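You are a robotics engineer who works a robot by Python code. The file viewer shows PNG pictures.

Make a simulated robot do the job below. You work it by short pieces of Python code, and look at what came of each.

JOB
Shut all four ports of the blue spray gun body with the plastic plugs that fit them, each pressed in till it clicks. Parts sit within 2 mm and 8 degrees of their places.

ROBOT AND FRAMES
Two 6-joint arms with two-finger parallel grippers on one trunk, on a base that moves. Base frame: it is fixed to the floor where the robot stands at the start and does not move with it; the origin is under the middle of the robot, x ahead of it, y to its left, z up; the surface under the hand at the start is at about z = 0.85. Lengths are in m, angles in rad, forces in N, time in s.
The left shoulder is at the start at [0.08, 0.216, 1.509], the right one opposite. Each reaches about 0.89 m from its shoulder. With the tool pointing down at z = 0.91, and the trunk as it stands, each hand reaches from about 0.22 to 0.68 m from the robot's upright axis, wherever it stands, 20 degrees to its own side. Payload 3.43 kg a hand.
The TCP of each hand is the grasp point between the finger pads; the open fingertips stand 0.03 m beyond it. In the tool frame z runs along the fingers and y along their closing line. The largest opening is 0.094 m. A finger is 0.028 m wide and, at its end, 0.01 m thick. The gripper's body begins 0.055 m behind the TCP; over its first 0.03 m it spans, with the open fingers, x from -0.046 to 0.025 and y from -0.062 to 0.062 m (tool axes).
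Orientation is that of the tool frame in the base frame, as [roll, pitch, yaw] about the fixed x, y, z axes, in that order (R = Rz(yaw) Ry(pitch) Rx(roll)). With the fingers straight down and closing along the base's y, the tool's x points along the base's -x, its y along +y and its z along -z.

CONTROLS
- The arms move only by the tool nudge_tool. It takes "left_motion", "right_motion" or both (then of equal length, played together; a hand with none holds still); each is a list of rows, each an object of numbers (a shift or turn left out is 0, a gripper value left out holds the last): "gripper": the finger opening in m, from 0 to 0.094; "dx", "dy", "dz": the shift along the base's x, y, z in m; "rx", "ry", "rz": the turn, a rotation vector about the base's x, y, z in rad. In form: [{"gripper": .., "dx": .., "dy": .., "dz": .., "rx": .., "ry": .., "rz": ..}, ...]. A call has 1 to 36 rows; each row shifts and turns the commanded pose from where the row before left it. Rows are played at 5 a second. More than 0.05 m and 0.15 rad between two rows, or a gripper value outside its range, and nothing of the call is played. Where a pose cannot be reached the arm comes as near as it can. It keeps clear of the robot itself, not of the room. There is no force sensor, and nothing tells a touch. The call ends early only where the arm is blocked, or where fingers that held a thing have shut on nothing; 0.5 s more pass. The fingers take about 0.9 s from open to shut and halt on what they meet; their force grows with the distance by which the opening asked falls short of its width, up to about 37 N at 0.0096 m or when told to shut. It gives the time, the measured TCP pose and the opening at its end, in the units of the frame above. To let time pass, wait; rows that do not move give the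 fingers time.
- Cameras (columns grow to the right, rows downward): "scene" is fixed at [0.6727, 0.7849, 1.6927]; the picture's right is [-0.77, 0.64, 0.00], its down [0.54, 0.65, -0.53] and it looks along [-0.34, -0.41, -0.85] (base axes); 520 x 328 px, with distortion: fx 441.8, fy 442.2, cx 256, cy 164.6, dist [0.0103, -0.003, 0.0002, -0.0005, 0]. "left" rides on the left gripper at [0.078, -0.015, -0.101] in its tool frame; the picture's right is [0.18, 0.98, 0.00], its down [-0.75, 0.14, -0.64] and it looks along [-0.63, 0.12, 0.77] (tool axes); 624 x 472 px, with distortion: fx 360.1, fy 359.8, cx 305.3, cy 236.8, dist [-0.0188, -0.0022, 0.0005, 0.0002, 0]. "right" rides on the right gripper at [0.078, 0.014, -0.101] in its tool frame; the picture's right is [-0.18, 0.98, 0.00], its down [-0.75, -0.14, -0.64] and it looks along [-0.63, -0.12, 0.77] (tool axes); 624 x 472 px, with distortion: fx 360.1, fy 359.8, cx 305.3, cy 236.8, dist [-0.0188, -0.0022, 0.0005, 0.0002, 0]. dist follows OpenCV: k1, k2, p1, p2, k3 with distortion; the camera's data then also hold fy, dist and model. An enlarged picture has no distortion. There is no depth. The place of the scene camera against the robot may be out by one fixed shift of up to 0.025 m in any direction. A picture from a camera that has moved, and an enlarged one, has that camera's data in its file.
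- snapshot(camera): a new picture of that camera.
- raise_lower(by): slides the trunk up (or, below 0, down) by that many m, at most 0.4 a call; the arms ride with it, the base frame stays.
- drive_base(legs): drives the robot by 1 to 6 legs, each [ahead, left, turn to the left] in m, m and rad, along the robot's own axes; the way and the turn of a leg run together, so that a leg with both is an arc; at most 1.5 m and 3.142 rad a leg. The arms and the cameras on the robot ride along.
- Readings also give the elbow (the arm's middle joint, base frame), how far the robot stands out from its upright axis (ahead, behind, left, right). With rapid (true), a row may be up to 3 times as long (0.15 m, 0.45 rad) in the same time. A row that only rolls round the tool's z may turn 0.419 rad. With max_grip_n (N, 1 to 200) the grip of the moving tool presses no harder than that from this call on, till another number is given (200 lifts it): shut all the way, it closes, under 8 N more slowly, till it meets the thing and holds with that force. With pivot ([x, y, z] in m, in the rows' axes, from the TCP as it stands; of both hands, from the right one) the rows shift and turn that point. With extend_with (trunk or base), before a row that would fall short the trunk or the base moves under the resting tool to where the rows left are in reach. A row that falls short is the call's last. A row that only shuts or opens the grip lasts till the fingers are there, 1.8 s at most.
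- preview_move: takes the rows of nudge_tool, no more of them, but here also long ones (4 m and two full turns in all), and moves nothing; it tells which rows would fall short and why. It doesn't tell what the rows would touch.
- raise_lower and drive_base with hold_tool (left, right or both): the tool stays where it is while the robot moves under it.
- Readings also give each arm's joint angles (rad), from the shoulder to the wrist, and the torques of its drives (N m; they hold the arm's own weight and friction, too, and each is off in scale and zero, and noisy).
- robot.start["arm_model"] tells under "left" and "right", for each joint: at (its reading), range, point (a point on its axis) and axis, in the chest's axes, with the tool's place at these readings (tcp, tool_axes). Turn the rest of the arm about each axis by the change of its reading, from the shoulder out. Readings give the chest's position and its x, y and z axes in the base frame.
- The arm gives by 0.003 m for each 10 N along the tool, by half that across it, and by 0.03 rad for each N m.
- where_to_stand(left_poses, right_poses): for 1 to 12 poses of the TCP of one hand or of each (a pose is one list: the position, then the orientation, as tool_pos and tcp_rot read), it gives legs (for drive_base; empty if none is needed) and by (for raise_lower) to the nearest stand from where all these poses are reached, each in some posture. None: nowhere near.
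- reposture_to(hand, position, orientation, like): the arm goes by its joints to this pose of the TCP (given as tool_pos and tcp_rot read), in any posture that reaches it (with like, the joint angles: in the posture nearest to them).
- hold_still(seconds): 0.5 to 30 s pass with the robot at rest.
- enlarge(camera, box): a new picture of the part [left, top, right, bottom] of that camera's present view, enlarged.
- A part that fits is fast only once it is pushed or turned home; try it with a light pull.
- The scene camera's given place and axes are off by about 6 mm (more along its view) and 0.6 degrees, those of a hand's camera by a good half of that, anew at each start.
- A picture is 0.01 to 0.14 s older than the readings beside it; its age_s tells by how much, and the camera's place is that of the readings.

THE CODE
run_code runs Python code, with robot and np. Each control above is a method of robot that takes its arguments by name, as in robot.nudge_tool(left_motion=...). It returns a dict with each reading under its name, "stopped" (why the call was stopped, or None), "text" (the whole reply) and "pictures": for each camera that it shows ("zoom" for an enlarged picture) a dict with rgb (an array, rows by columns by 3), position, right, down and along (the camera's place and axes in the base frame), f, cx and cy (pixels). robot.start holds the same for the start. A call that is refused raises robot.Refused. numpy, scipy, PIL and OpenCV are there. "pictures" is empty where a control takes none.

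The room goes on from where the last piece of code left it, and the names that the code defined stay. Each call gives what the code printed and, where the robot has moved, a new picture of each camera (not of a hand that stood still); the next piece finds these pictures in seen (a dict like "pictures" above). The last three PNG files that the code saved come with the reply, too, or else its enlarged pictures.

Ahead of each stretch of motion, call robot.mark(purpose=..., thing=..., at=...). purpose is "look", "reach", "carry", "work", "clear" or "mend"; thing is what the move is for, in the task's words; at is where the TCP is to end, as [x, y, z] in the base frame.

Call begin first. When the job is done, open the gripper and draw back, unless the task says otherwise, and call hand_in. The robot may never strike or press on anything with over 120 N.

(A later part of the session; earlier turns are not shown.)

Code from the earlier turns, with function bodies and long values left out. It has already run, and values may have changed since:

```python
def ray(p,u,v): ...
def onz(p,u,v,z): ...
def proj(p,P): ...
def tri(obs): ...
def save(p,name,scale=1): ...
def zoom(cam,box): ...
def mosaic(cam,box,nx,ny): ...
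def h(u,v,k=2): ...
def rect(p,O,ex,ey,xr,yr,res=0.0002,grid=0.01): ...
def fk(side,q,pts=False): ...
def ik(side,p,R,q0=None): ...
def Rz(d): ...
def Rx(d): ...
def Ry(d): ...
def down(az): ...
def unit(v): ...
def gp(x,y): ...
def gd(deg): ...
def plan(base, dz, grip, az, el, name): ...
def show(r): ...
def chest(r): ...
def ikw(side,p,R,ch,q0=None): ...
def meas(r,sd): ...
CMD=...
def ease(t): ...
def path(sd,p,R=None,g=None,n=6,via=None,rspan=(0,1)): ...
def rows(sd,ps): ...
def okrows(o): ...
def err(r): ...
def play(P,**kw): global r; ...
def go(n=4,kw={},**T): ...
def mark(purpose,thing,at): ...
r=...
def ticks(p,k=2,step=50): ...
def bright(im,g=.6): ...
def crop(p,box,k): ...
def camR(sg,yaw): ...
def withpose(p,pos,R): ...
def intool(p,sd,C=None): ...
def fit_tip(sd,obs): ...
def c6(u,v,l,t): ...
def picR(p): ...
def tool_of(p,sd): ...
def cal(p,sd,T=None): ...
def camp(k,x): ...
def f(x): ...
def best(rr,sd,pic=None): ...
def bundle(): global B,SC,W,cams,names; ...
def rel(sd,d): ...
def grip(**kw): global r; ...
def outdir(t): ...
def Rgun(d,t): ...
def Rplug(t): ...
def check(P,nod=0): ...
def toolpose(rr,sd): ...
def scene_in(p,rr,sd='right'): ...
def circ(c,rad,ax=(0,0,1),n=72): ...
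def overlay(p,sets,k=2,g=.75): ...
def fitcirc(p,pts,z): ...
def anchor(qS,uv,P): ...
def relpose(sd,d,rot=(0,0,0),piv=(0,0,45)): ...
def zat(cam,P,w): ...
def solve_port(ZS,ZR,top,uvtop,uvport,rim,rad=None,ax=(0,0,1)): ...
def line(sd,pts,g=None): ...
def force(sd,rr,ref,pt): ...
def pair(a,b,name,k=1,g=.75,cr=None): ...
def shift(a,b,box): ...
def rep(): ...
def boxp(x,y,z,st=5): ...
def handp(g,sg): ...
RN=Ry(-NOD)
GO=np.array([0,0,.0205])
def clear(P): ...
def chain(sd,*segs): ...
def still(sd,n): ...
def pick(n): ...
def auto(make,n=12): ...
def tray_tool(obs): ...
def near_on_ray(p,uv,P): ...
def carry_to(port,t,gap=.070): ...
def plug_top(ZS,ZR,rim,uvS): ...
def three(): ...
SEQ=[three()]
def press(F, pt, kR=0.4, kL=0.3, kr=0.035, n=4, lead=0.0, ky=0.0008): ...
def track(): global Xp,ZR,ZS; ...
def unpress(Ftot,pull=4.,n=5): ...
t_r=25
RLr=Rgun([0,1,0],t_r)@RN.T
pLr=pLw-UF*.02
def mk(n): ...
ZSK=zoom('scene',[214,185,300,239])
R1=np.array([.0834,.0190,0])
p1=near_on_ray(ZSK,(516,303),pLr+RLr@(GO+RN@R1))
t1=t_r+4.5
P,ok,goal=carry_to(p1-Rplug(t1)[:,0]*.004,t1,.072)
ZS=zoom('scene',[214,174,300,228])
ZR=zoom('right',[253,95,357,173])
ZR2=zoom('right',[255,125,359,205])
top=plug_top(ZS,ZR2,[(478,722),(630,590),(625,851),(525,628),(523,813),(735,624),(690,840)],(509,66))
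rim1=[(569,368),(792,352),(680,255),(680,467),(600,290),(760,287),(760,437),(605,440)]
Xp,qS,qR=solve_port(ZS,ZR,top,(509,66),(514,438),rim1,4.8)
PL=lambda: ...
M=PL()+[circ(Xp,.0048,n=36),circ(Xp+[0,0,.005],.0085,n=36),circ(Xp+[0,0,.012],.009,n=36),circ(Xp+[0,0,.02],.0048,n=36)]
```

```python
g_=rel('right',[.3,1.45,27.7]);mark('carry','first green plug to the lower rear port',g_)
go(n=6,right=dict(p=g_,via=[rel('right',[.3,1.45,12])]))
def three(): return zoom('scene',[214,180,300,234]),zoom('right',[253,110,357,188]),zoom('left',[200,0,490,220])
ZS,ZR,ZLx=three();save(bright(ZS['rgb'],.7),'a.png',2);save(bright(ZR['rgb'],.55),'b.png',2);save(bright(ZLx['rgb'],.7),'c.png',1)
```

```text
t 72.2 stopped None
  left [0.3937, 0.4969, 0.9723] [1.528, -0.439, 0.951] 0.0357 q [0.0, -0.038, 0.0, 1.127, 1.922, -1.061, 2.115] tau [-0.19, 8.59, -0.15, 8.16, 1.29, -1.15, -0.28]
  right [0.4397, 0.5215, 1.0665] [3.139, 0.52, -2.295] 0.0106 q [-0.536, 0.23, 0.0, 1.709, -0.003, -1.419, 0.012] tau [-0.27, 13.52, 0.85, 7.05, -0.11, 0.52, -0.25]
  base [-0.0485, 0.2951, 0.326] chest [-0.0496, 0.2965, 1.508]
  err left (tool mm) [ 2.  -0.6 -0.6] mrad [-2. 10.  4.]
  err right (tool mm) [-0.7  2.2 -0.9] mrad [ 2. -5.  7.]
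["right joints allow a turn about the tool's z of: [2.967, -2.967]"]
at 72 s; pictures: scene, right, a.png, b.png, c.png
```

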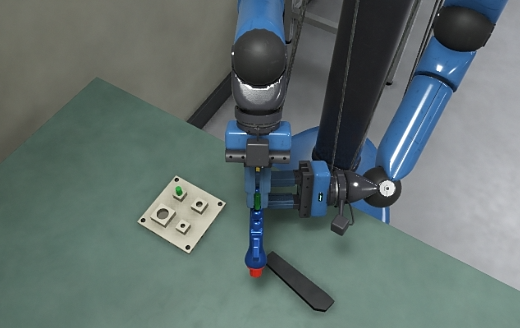

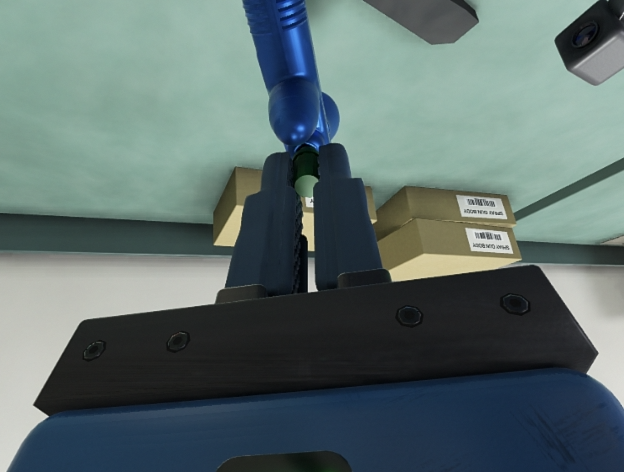

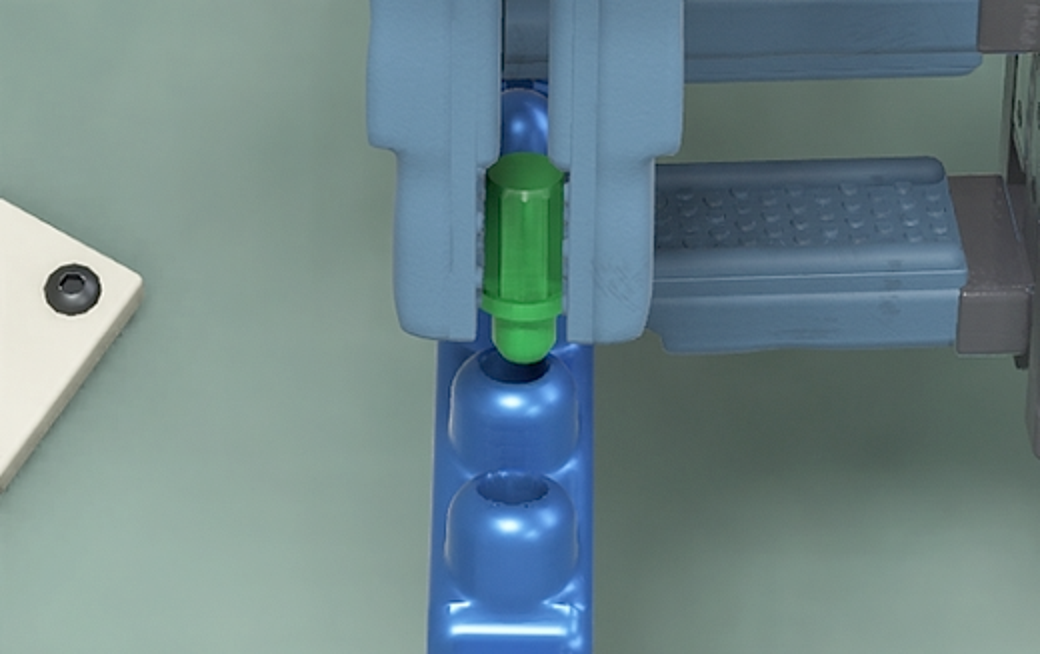

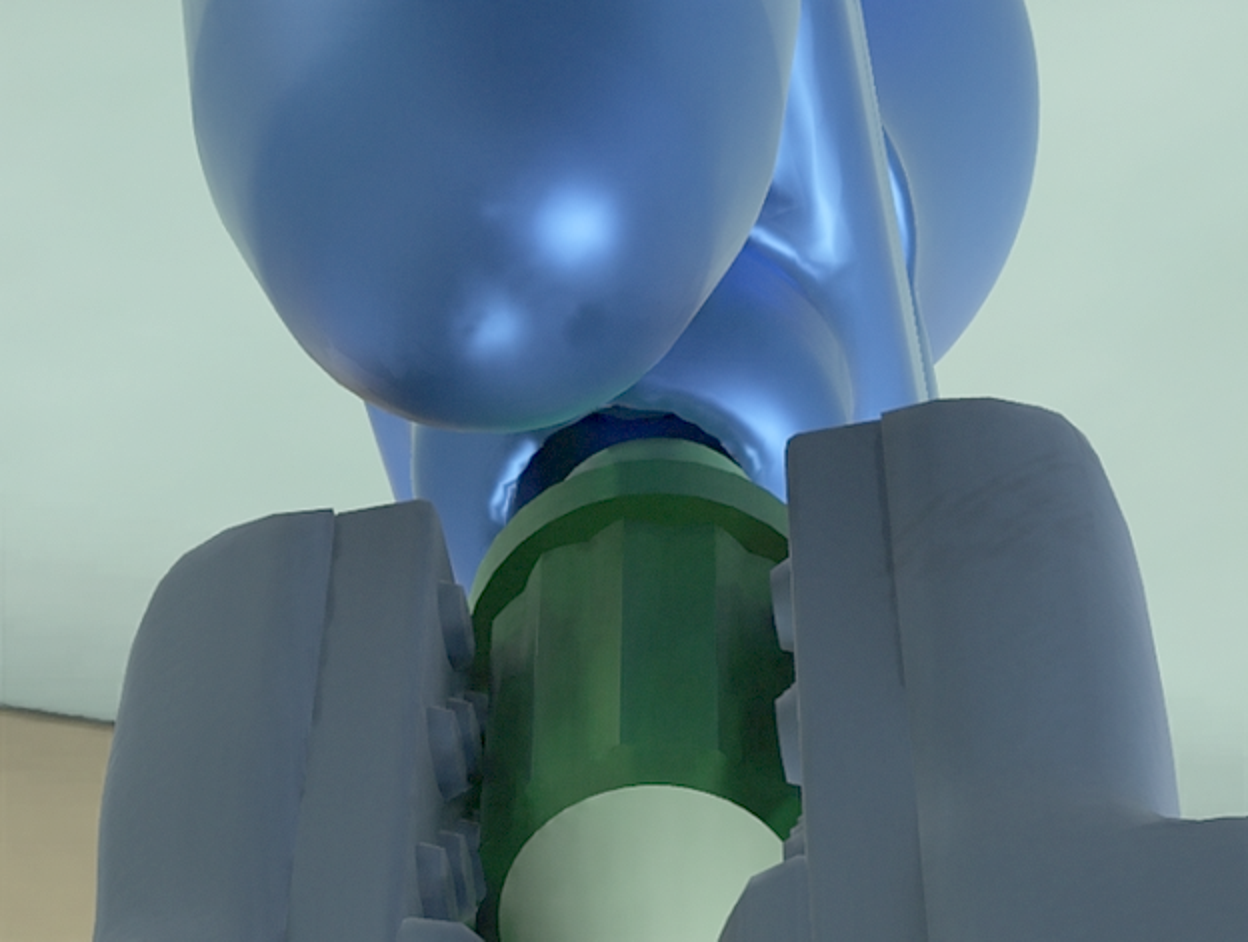

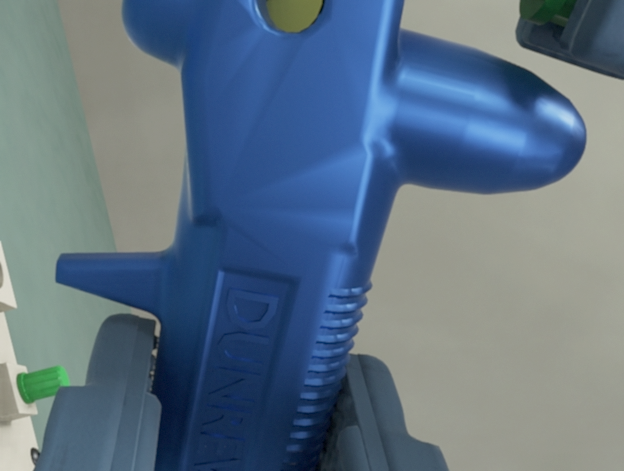

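```python
Z0=(ZS,ZR);uvT=np.array((527,173));uvM=np.array((514,366));rim0=np.array([(513,505),(520,476),(545,438),(610,407),(665,411),(715,437),(740,463)])
def track(new=True):
    global ZS,ZR,Xp,ZLx
    if new:ZS,ZR,ZLx=three()
    sp=shift(Z0[0],ZS,(238,72,290,160));sg=shift(Z0[0],ZS,(215,225,298,300));sr=shift(Z0[1],ZR,(385,90,510,190));print(sp,sg,sr)
    Xp,qS,qR=solve_port(ZS,ZR,top,uvT+2*sp[:2],uvM+2*sg[:2],rim0+2.2*sr[:2],4.7)
    M=PL()+[circ(Xp,.0047,n=36),circ(Xp+[0,0,.005],.0085,n=36)]
    a=overlay(qS,M,k=4)[200:1142,780:1300];b=overlay(qR,M,g=.55)[:,300:1000];save(np.hstack([a,b]),'a.png');save(bright(ZLx['rgb']),'c.png');SEQ.append((ZS,ZR,ZLx))
SEQ=[];track(False);d=(Xp-top)*1e3
play({'right':line('right',[[d[0]*.5,d[1]*.4,0],[d[0],d[1]*.8,.3]])});track()
```

```text
[ 0.03 -0.02  1.  ] [ 0.01 -0.01  1.  ] [0. 0. 1.]
scene shift [ 0.0002 -0.0004 -0.0004]
port [ 3.85 -1.11 45.19  4.7 ] rel top [-1.05 -1.08 29.9 ] res 0.37
t 73.0 stopped None
  left [0.3937, 0.4969, 0.9723] [1.528, -0.439, 0.951] 0.0357 q [0.0, -0.038, 0.0, 1.127, 1.922, -1.061, 2.115] tau [-0.11, 8.16, -0.04, 8.39, 1.29, -1.14, -0.25]
  right [0.4421, 0.5215, 1.0669] [3.139, 0.52, -2.295] 0.0106 q [-0.536, 0.234, 0.0, 1.705, -0.003, -1.417, 0.012] tau [0.19, 13.64, 1.2, 7.89, -0.25, 0.47, -0.03]
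  base [-0.0485, 0.2951, 0.326] chest [-0.0496, 0.2964, 1.508]
  err left (tool mm) [ 2.  -0.6 -0.6] mrad [-2. 10.  4.]
  err right (tool mm) [-1.2  1.3 -0.7] mrad [ 2. -5.  7.]
["right joints allow a turn about the tool's z of: [2.967, -2.967]"]
[-2.77  3.1   0.97] [-0.08 -0.12  1.  ] [ 5.84 -8.52  0.99]
scene shift [ 0.      0.0004 -0.0001]
port [ 4.74 -0.43 44.63  4.7 ] rel top [-0.16 -0.4  29.34] res 0.34
at 73 s; pictures: scene, a.png, c.png
```

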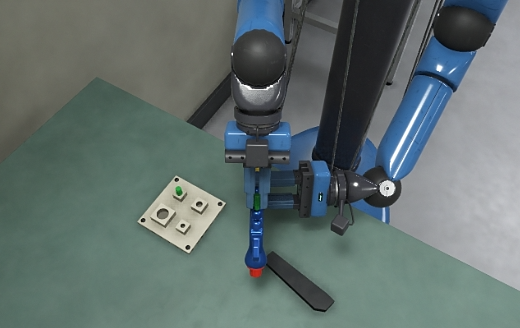

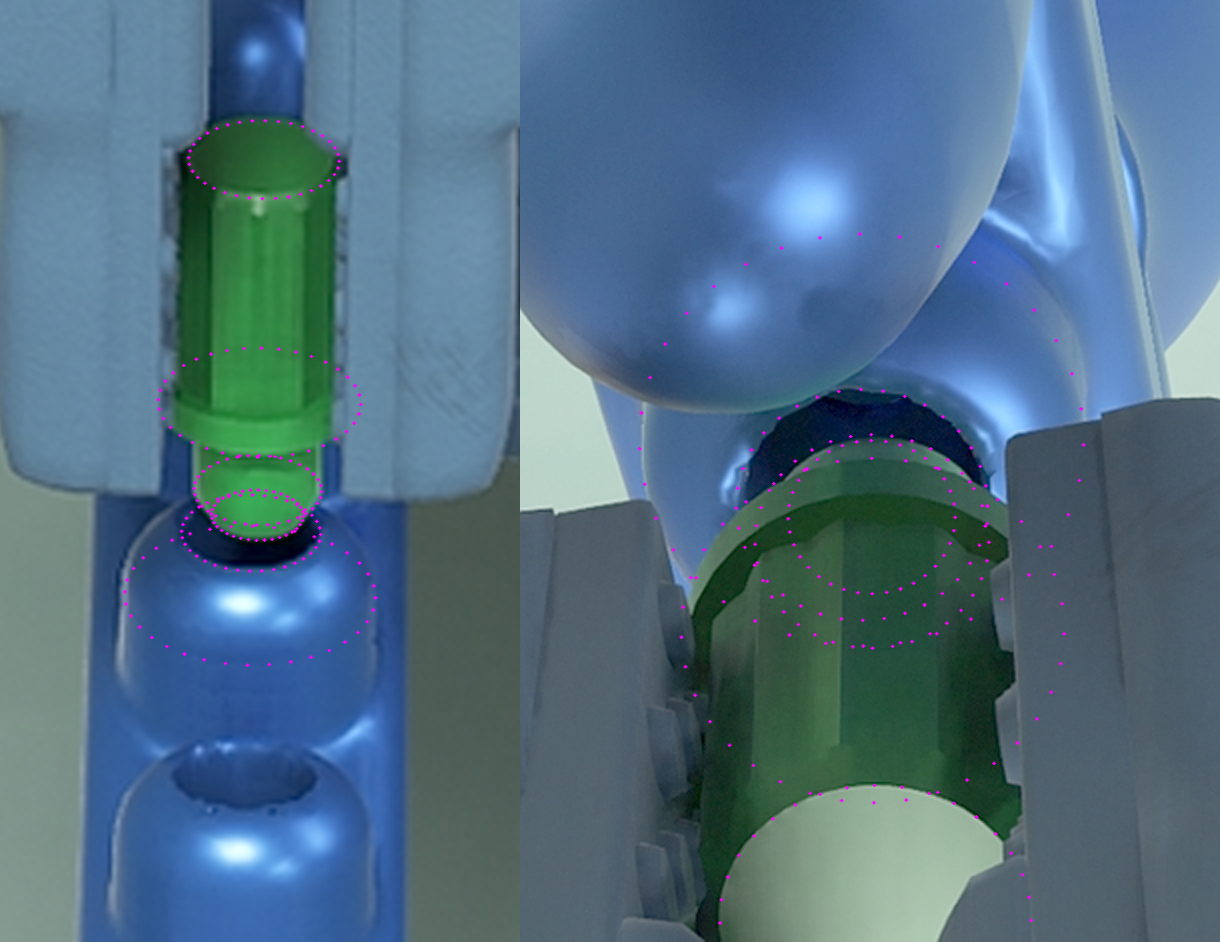

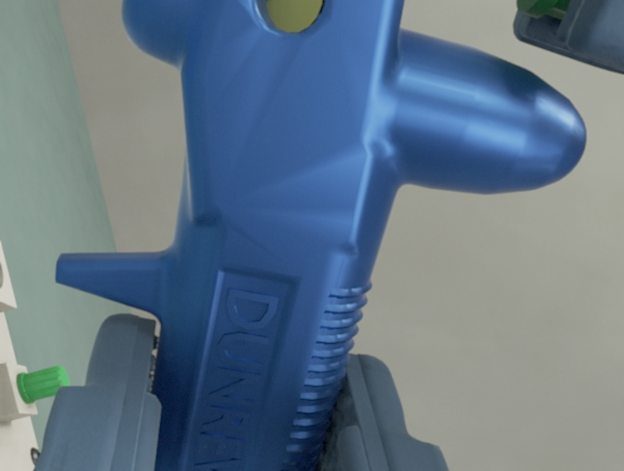

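```python
pt1=(GO+RN@R1)*1e3;ref=r
mark('work','press the first green plug into the lower rear port',rel('right',[-.2,-.35,18]))
play({'right':line('right',[[-.2,-.35,z_] for z_ in (.3,1.3,2.8,4.5)])});force('left',r,ref,pt1);track()
```

```text
t 74.1 stopped None
  left [0.394, 0.497, 0.9723] [1.527, -0.436, 0.949] 0.0357 q [0.0, -0.038, 0.0, 1.127, 1.92, -1.061, 2.119] tau [-0.2, 8.13, -0.02, 7.97, 1.21, -1.26, -0.33]
  right [0.4458, 0.5215, 1.0629] [3.137, 0.52, -2.295] 0.0106 q [-0.534, 0.237, 0.0, 1.689, -0.002, -1.405, 0.01] tau [0.25, 13.49, 1.94, 7.09, -0.14, 0.64, -0.17]
  base [-0.0485, 0.2951, 0.326] chest [-0.0496, 0.2964, 1.508]
  err left (tool mm) [ 2.2 -0.7 -0.4] mrad [-4.  8.  1.]
  err right (tool mm) [-1.1 -1.2 -0.6] mrad [-0. -5.  7.]
["right joints allow a turn about the tool's z of: [2.967, -2.967]"]
force on left in right tool axes [-0.7 -0.3  0.4]
[-5.32 16.22  0.96] [-0.38  3.25  0.98] [12.09 -1.21  0.96]
scene shift [ 0.0001  0.0001 -0.0001]
port [ 5.24  0.14 41.98  4.7 ] rel top [ 0.34  0.18 26.69] res 0.39
at 74 s; pictures: scene, right, a.png, c.png
```

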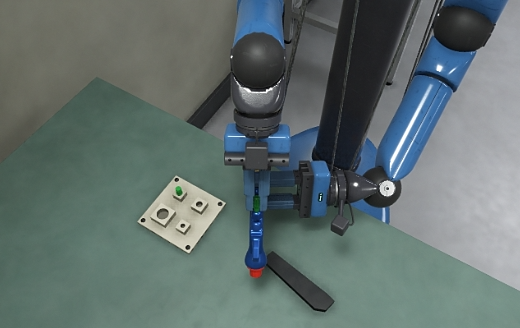

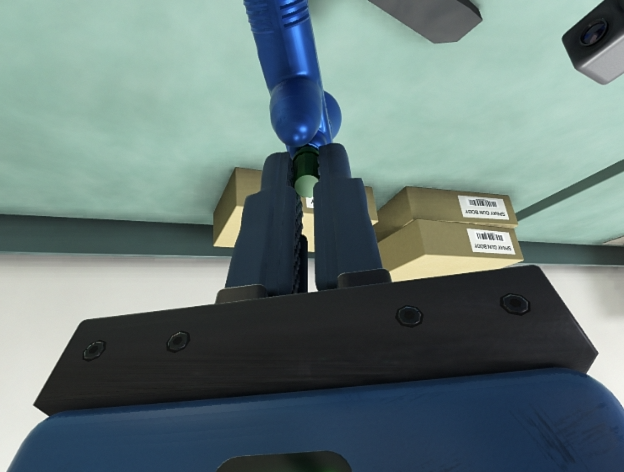

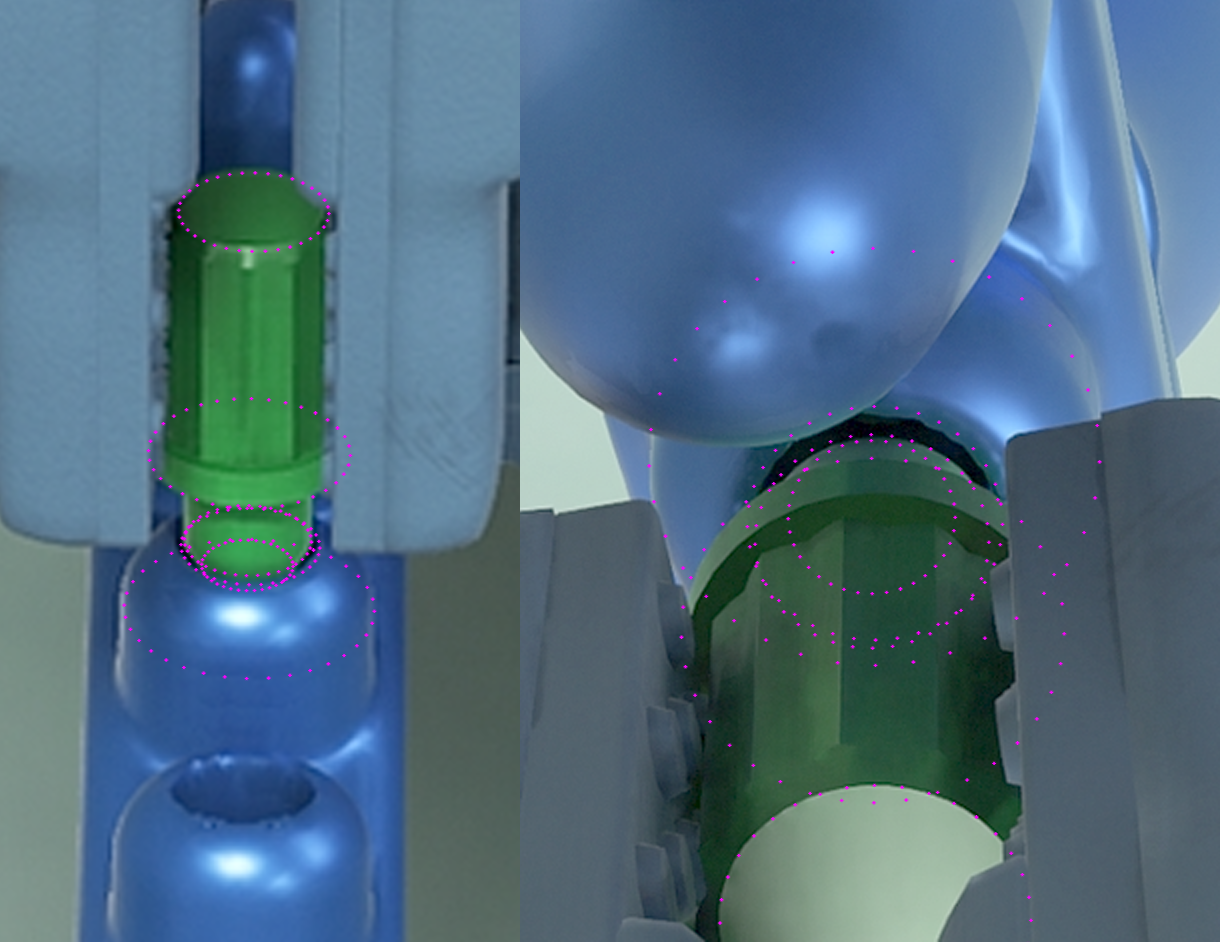

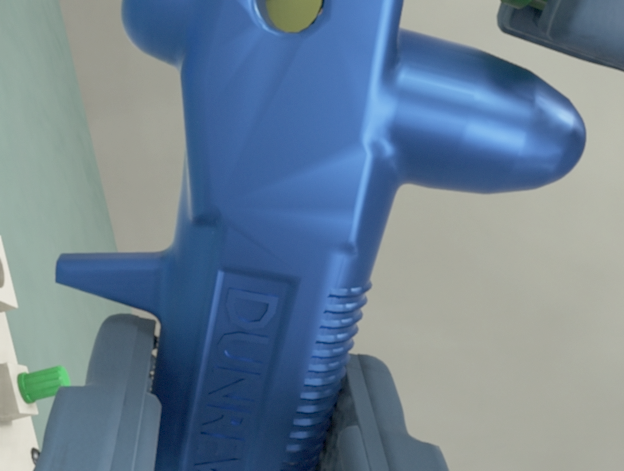

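```python
play({'right':line('right',[[.6,.1,0],[.7,.1,.7],[.7,.1,1.8],[.7,.1,3]])});force('left',r,ref,pt1);track()
```

```text
t 75.1 stopped None
  left [0.3937, 0.4967, 0.972] [1.529, -0.436, 0.949] 0.0357 q [0.0, -0.038, 0.0, 1.127, 1.918, -1.063, 2.119] tau [0.37, 8.81, -0.29, 8.43, 1.46, -1.16, -0.3]
  right [0.4456, 0.5224, 1.0591] [3.137, 0.52, -2.295] 0.0106 q [-0.532, 0.237, 0.0, 1.679, 0.0, -1.395, 0.009] tau [0.56, 13.3, 1.29, 7.23, -0.34, 0.45, -0.13]
  base [-0.0485, 0.2951, 0.326] chest [-0.0496, 0.2964, 1.508]
  err left (tool mm) [ 1.7 -0.8 -0.5] mrad [-2.  8.  1.]
  err right (tool mm) [-0.4 -0.5  0. ] mrad [-0. -5.  7.]
["right joints allow a turn about the tool's z of: [2.967, -2.967]"]
force on left in right tool axes [ 0.6 -0.7  0.5]
[-7.11 24.29  0.96] [-1.35  0.2   0.98] [17.43 10.2   0.83]
scene shift [ 0.0001 -0.0001 -0.0001]
port [ 5.67  0.44 38.81  4.7 ] rel top [ 0.77  0.48 23.52] res 0.73
at 75 s; pictures: scene, right, a.png, c.png
```

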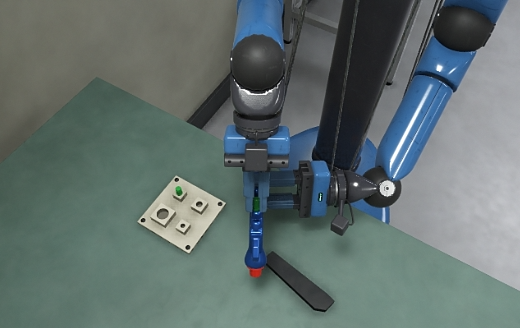

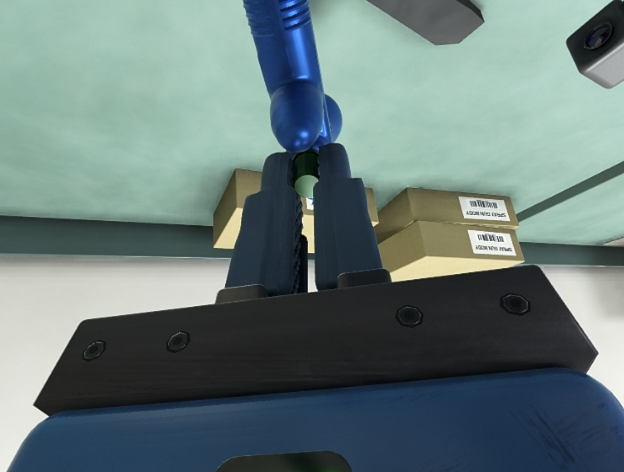

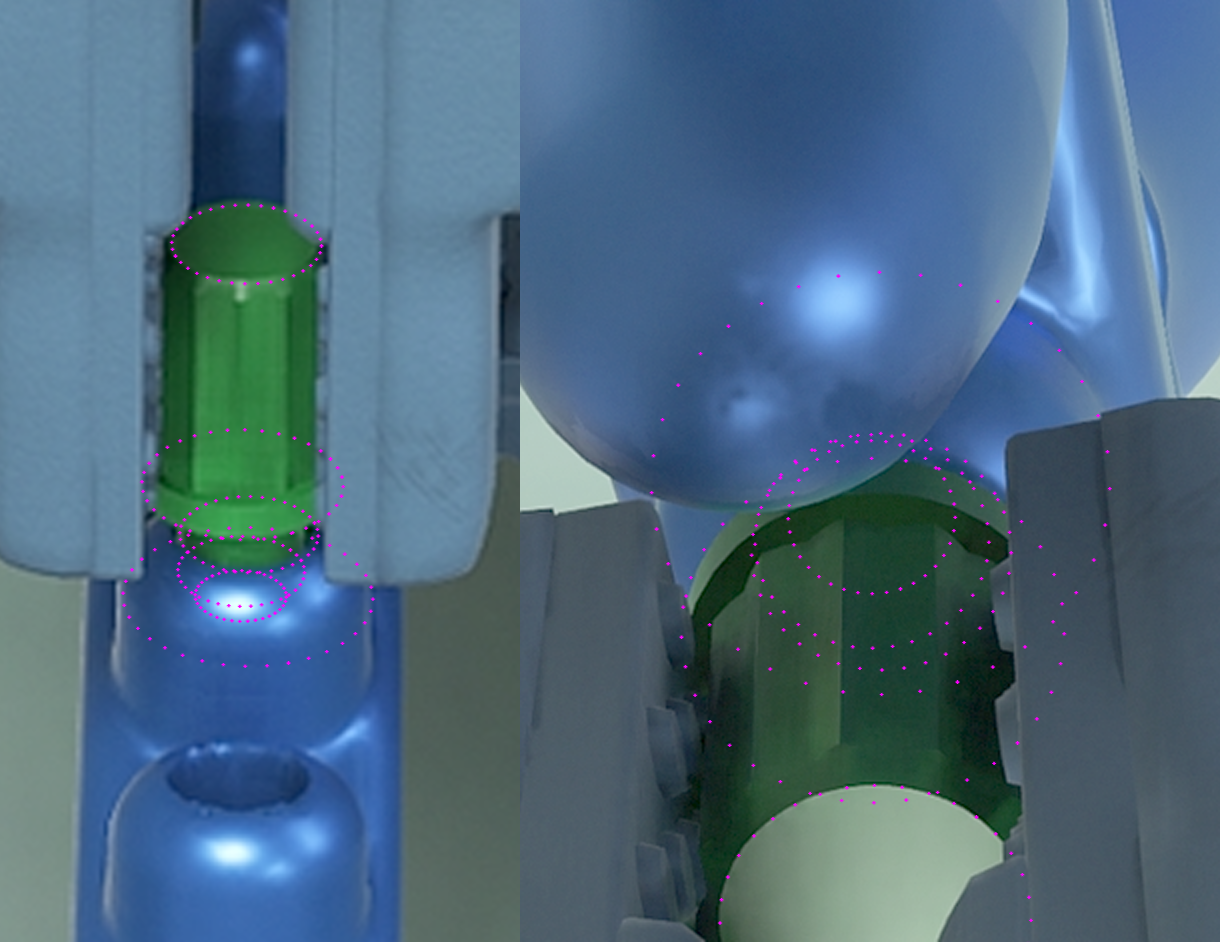

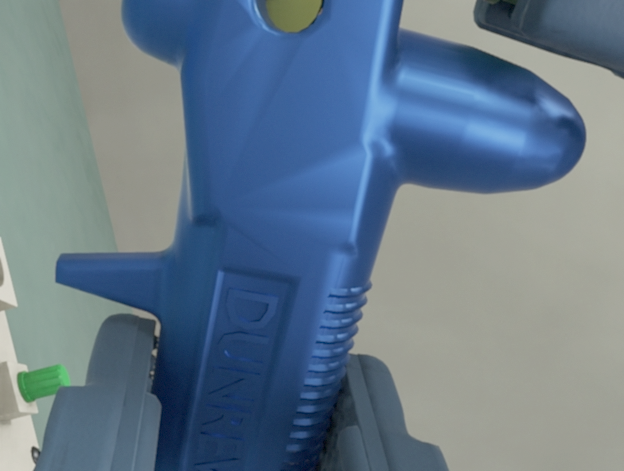

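```python
L_ref=SEQ[-1][2];neutralL=[CMD['left'][0].copy(),CMD['left'][1].copy()]
Ftot=10;press(10,pt1,lead=4.3,kL=.25,kr=.028,n=4);force('left',r,ref,pt1);track()
if (Xp-top)[2]<.0203 and r['left_gripper_width']<.036:
    press(7,pt1,kL=.25,kr=.028,n=3);Ftot+=7;force('left',r,ref,pt1);track()
print('gun in L',shift(L_ref,SEQ[-1][2],(120,0,400,60)))
```

```text
t 76.8 stopped None
  left [0.3933, 0.4971, 0.972] [1.534, -0.43, 0.944] 0.0357 q [0.002, -0.04, 0.0, 1.133, 1.911, -1.061, 2.133] tau [-1.81, 9.48, -0.45, 11.23, 1.74, -3.41, -1.18]
  right [0.4464, 0.5244, 1.0552] [3.137, 0.52, -2.295] 0.0106 q [-0.532, 0.243, 0.0, 1.658, 0.0, -1.381, 0.01] tau [0.57, 11.82, 1.69, 4.92, -0.63, 0.86, -0.08]
  base [-0.0485, 0.2951, 0.326] chest [-0.0497, 0.2964, 1.508]
  err left (tool mm) [ 1.9 -3.3 -1.1] mrad [ 11.   5. -28.]
  err right (tool mm) [-0.3  0.2 -3.9] mrad [-0. -5.  7.]
["left joints allow a turn about the tool's z of: [5.061, -0.873]", "right joints allow a turn about the tool's z of: [2.967, -2.967]"]
force on left in right tool axes [-1.4 -1.7 10.6]
[-5.81 42.43  0.94] [-0.87  8.83  0.97] [14.66  9.59  0.79]
scene shift [ 0.0002 -0.0005 -0.0004]
port [ 6.77  0.28 36.64  4.7 ] rel top [ 1.87  0.31 21.35] res 0.95
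gun in L [-6.2   0.    0.97]
at 77 s; pictures: scene, right, a.png, c.png
```

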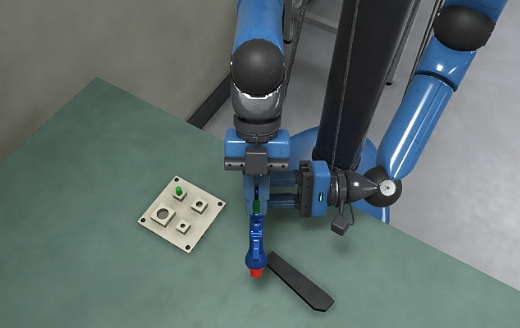

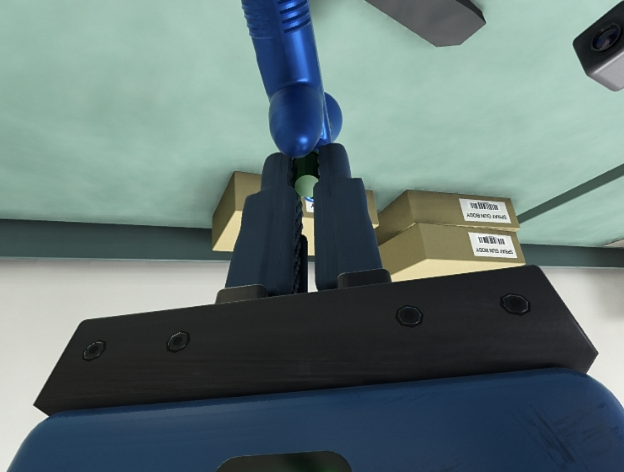

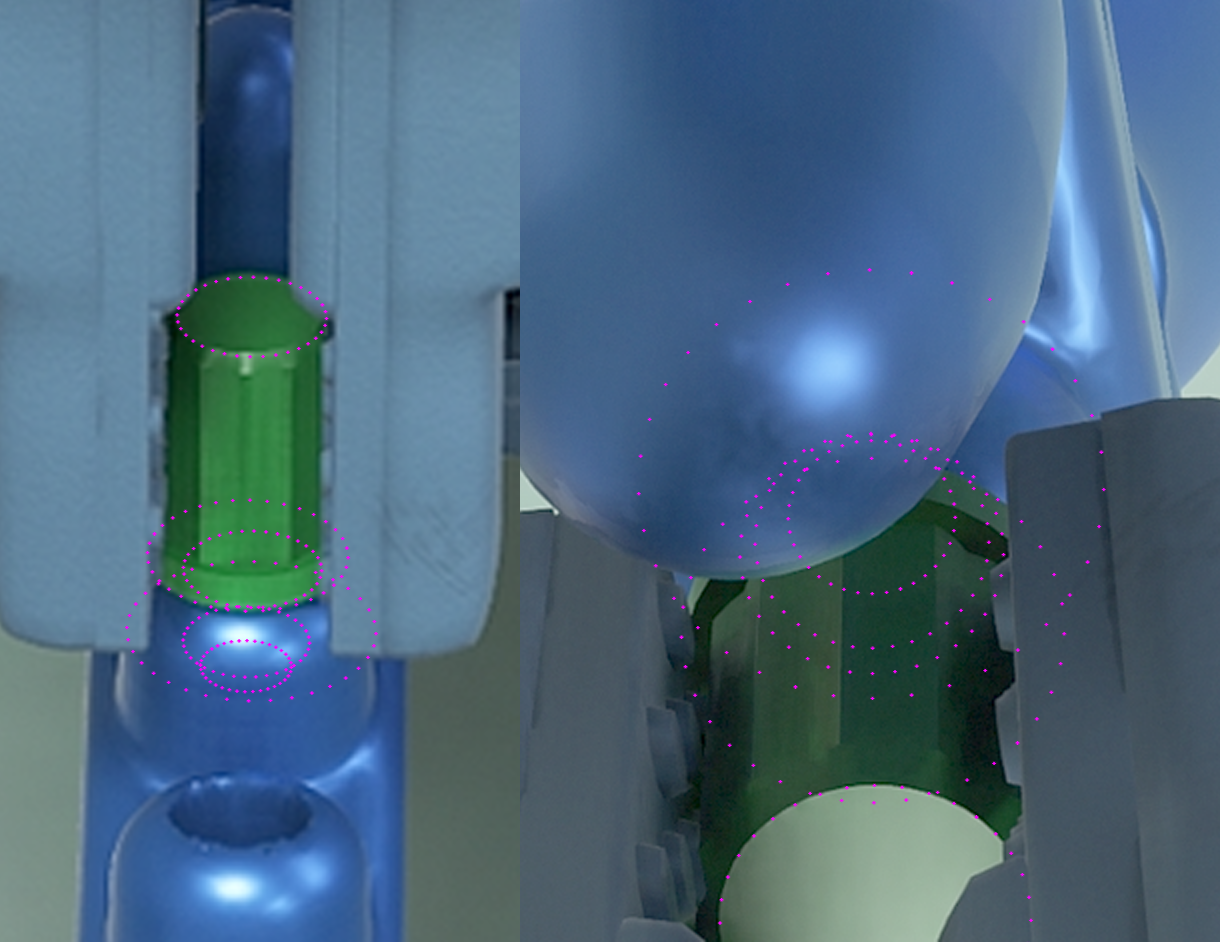

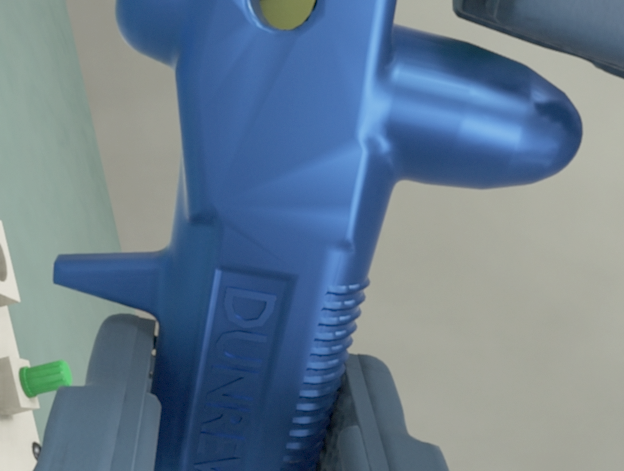

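```python
for dF in (4,3.5):
    press(dF,pt1,kL=.25,kr=.032,n=2);Ftot+=dF;force('left',r,ref,pt1)
    if r['left_gripper_width']>.0365:break
track();print('gun in L',shift(L_ref,SEQ[-1][2],(120,0,400,60)))
```

```text
t 77.4 stopped None
  left [0.3941, 0.4967, 0.9728] [1.533, -0.433, 0.947] 0.0357 q [0.002, -0.042, 0.0, 1.131, 1.915, -1.061, 2.126] tau [-2.75, 9.27, 0.13, 11.4, 1.5, -4.06, -1.42]
  right [0.4481, 0.5253, 1.055] [3.135, 0.516, -2.296] 0.0106 q [-0.532, 0.246, 0.0, 1.653, 0.0, -1.382, 0.009] tau [0.13, 12.85, 1.34, 4.14, -0.56, 1.19, -0.13]
  base [-0.0485, 0.2951, 0.326] chest [-0.0497, 0.2963, 1.508]
  err left (tool mm) [ 2.4 -3.7 -0.2] mrad [ 15.   7. -36.]
  err right (tool mm) [-1.8 -0.5 -4.4] mrad [-2. -1.  8.]
["left joints allow a turn about the tool's z of: [5.061, -0.873]", "right joints allow a turn about the tool's z of: [2.967, -2.967]"]
force on left in right tool axes [-3.  -1.3 12.9]
t 78.1 stopped None
  left [0.3932, 0.4967, 0.9714] [1.533, -0.439, 0.948] 0.0365 q [0.002, -0.042, 0.0, 1.131, 1.915, -1.063, 2.119] tau [-2.87, 9.67, -0.21, 12.43, 1.88, -4.11, -1.43]
  right [0.4485, 0.5269, 1.054] [3.137, 0.515, -2.296] 0.0106 q [-0.532, 0.25, 0.0, 1.646, 0.0, -1.379, 0.009] tau [0.37, 11.27, 1.11, 3.38, -0.53, 1.09, -0.06]
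  base [-0.0485, 0.2951, 0.326] chest [-0.0496, 0.2964, 1.508]
  err left (tool mm) [ 1.3 -5.6 -1. ] mrad [ 19.   8. -39.]
  err right (tool mm) [-2.5  0.2 -4.2] mrad [ 0. -0.  8.]
["left joints allow a turn about the tool's z of: [5.061, -0.873]", "right joints allow a turn about the tool's z of: [2.967, -2.967]"]
force on left in right tool axes [-1.6 -1.4 13.9]
[-7.7  51.29  0.92] [-3.07 17.94  0.94] [12.88 -3.29  0.78]
scene shift [ 0.0002 -0.     -0.0004]
port [ 7.52  0.22 37.32  4.7 ] rel top [ 2.62  0.26 22.02] res 1.04
gun in L [-24.55   0.     0.88]
at 78 s; pictures: scene, a.png, c.png
```

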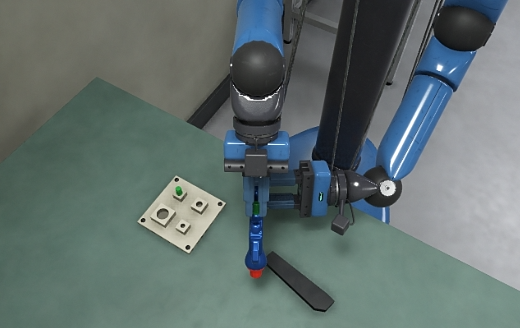

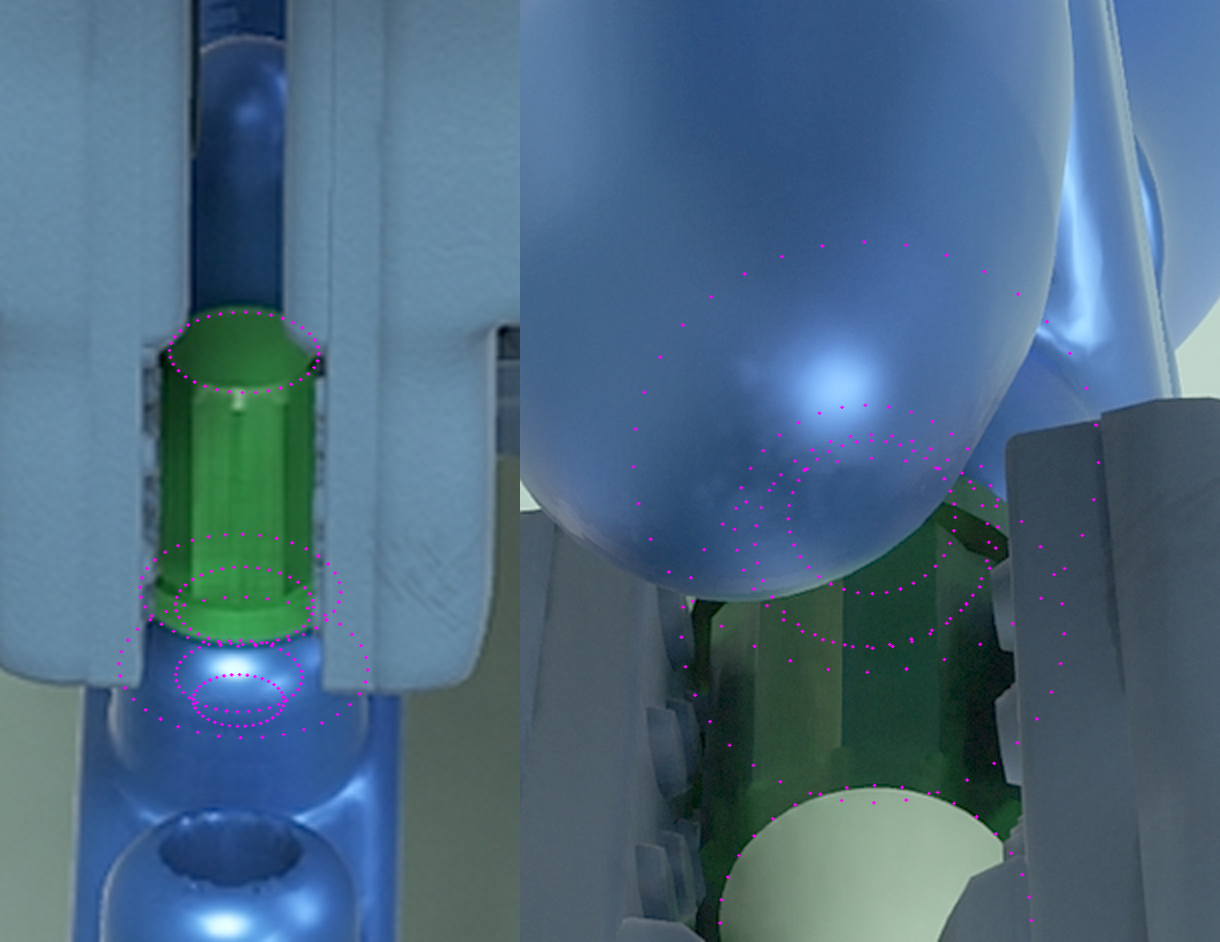

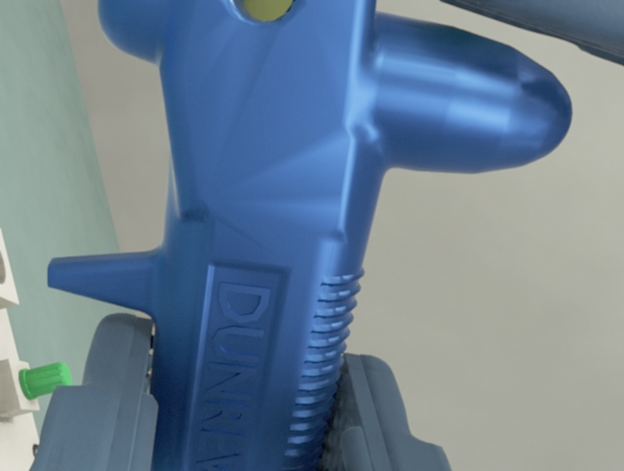

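```python
pressed=SEQ[-1]
mark('work','light pull on the first green plug',rel('right',[0,0,-Ftot*.4-3]))
unpress(Ftot,pull=2.5);force('left',r,ref,pt1);track();print('gun in L',shift(L_ref,SEQ[-1][2],(120,0,400,60)),'gun in R',shift(pressed[1],SEQ[-1][1],(130,150,400,310)))
```

```text
t 79.7 stopped None
  left [0.3927, 0.4952, 0.9741] [1.53, -0.432, 0.95] 0.0355 q [-0.003, -0.045, 0.0, 1.138, 1.92, -1.056, 2.126] tau [0.02, 8.29, -0.2, 8.25, 1.38, -1.22, -0.43]
  right [0.4462, 0.5248, 1.0574] [3.138, 0.522, -2.295] 0.0106 q [-0.534, 0.239, 0.0, 1.667, -0.003, -1.382, 0.01] tau [-0.91, 12.7, 1.41, 7.53, -0.15, 0.33, -0.03]
  base [-0.0485, 0.2951, 0.326] chest [-0.0496, 0.2963, 1.508]
  err left (tool mm) [ 1.   1.9 -0.3] mrad [-1.  9. -3.]
  err right (tool mm) [-1.5  0.6  0.8] mrad [ 1. -7.  7.]
["left joints allow a turn about the tool's z of: [5.061, -0.873]", "right joints allow a turn about the tool's z of: [2.967, -2.967]"]
force on left in right tool axes [-0.1 -1.   0.8]
[-8.77 37.88  0.94] [-4.14  4.01  0.98] [13.49  8.85  0.81]
scene shift [ 0.0004  0.0007 -0.0007]
port [ 6.9   0.22 36.53  4.7 ] rel top [ 2.    0.25 21.24] res 0.94
gun in L [-7.43  0.    0.96] gun in R [-0.32 -5.58  0.9 ]
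at 80 s; pictures: scene, right, a.png, c.png
```

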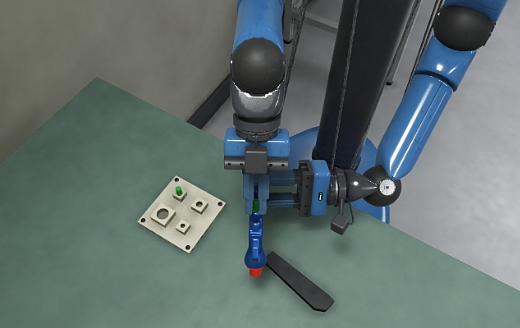

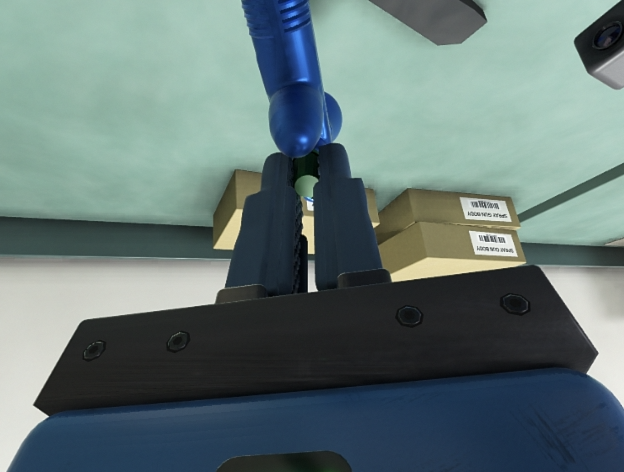

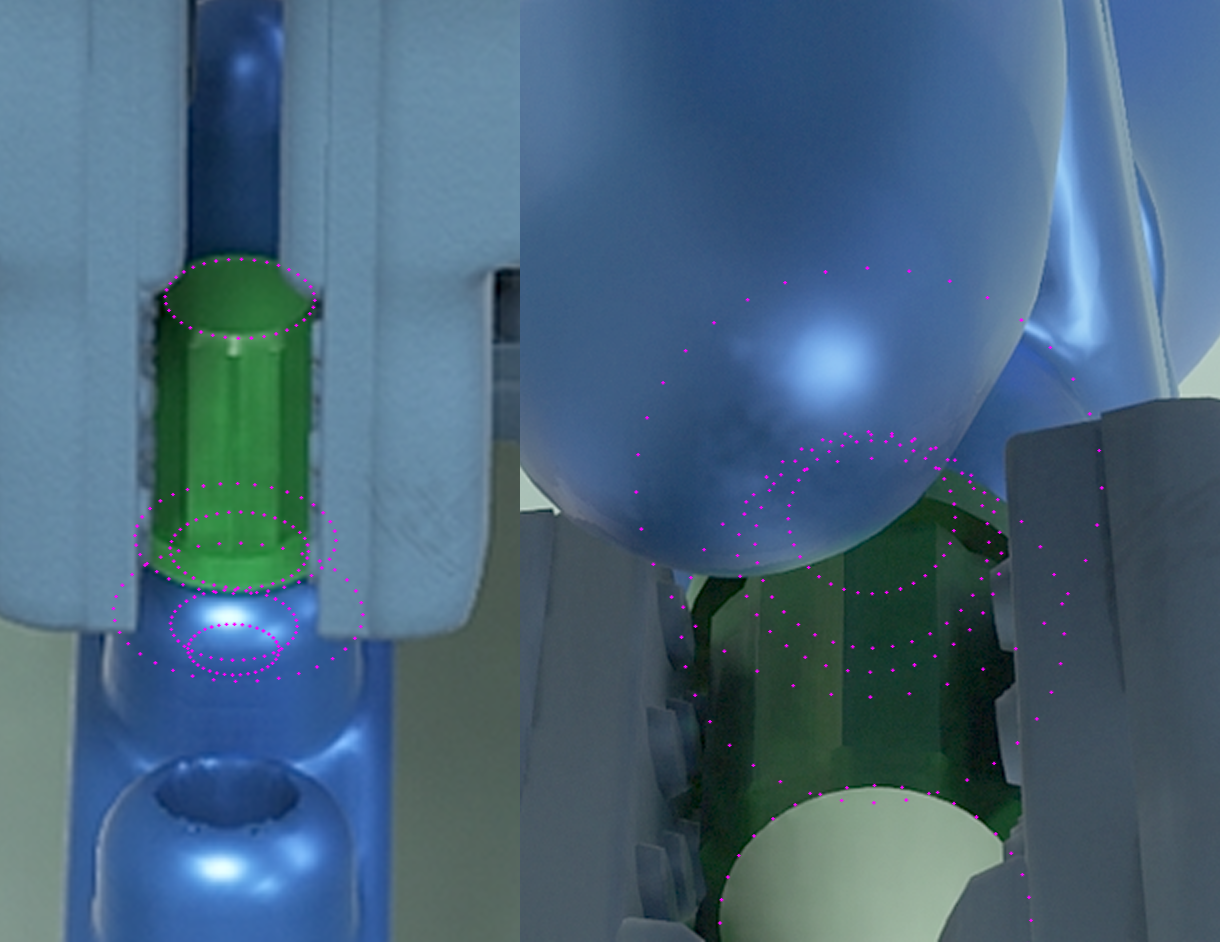

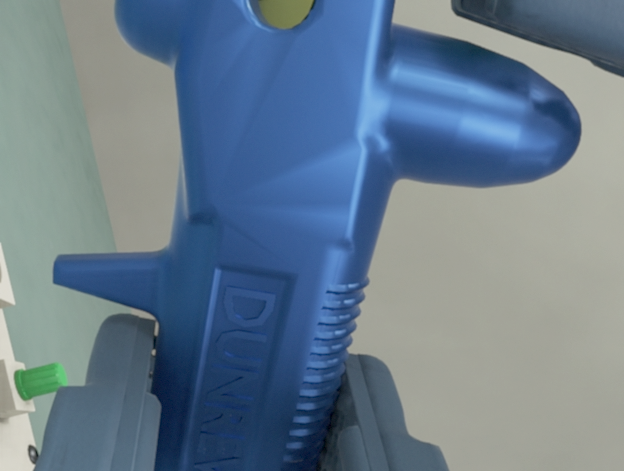

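```python
pressed=SEQ[-1]
play({'right':line('right',[[0,0,-1],[0,0,-2.7],[0,0,-4]])});force('left',r,ref,pt1);track();print('gun in L',shift(L_ref,SEQ[-1][2],(120,5,400,60)),'gun in R',shift(pressed[1],SEQ[-1][1],(130,150,400,310)))
```

```text
t 80.4 stopped None
  left [0.3933, 0.4944, 0.9753] [1.525, -0.445, 0.948] 0.0355 q [-0.002, -0.044, 0.0, 1.138, 1.918, -1.063, 2.115] tau [0.87, 8.34, 0.24, 7.04, 1.03, -0.21, -0.08]
  right [0.4457, 0.5224, 1.0609] [3.14, 0.522, -2.292] 0.0106 q [-0.532, 0.237, 0.0, 1.677, -0.003, -1.395, 0.009] tau [0.42, 13.43, 1.63, 8.96, -0.22, 0.1, -0.06]
  base [-0.0485, 0.2951, 0.326] chest [-0.0496, 0.2964, 1.508]
  err left (tool mm) [1.2 3.1 0.7] mrad [-7.  7. 10.]
  err right (tool mm) [-1.4 -0.6  0.7] mrad [ 1. -7.  5.]
["right joints allow a turn about the tool's z of: [2.967, -2.967]"]
force on left in right tool axes [ 0.5  0.7 -3.9]
[-9.44 27.98  0.93] [-5.53 -5.89  0.98] [-189.26    1.51    0.68]
scene shift [ 0.0005 -0.0001 -0.0008]
port [11.93 -6.59 38.37  4.95] rel top [ 7.03 -6.55 23.08] res 12.2
gun in L [-4.82 -2.09  0.99] gun in R [ 3.31 -4.42  0.93]
at 80 s; pictures: scene, a.png, c.png
```

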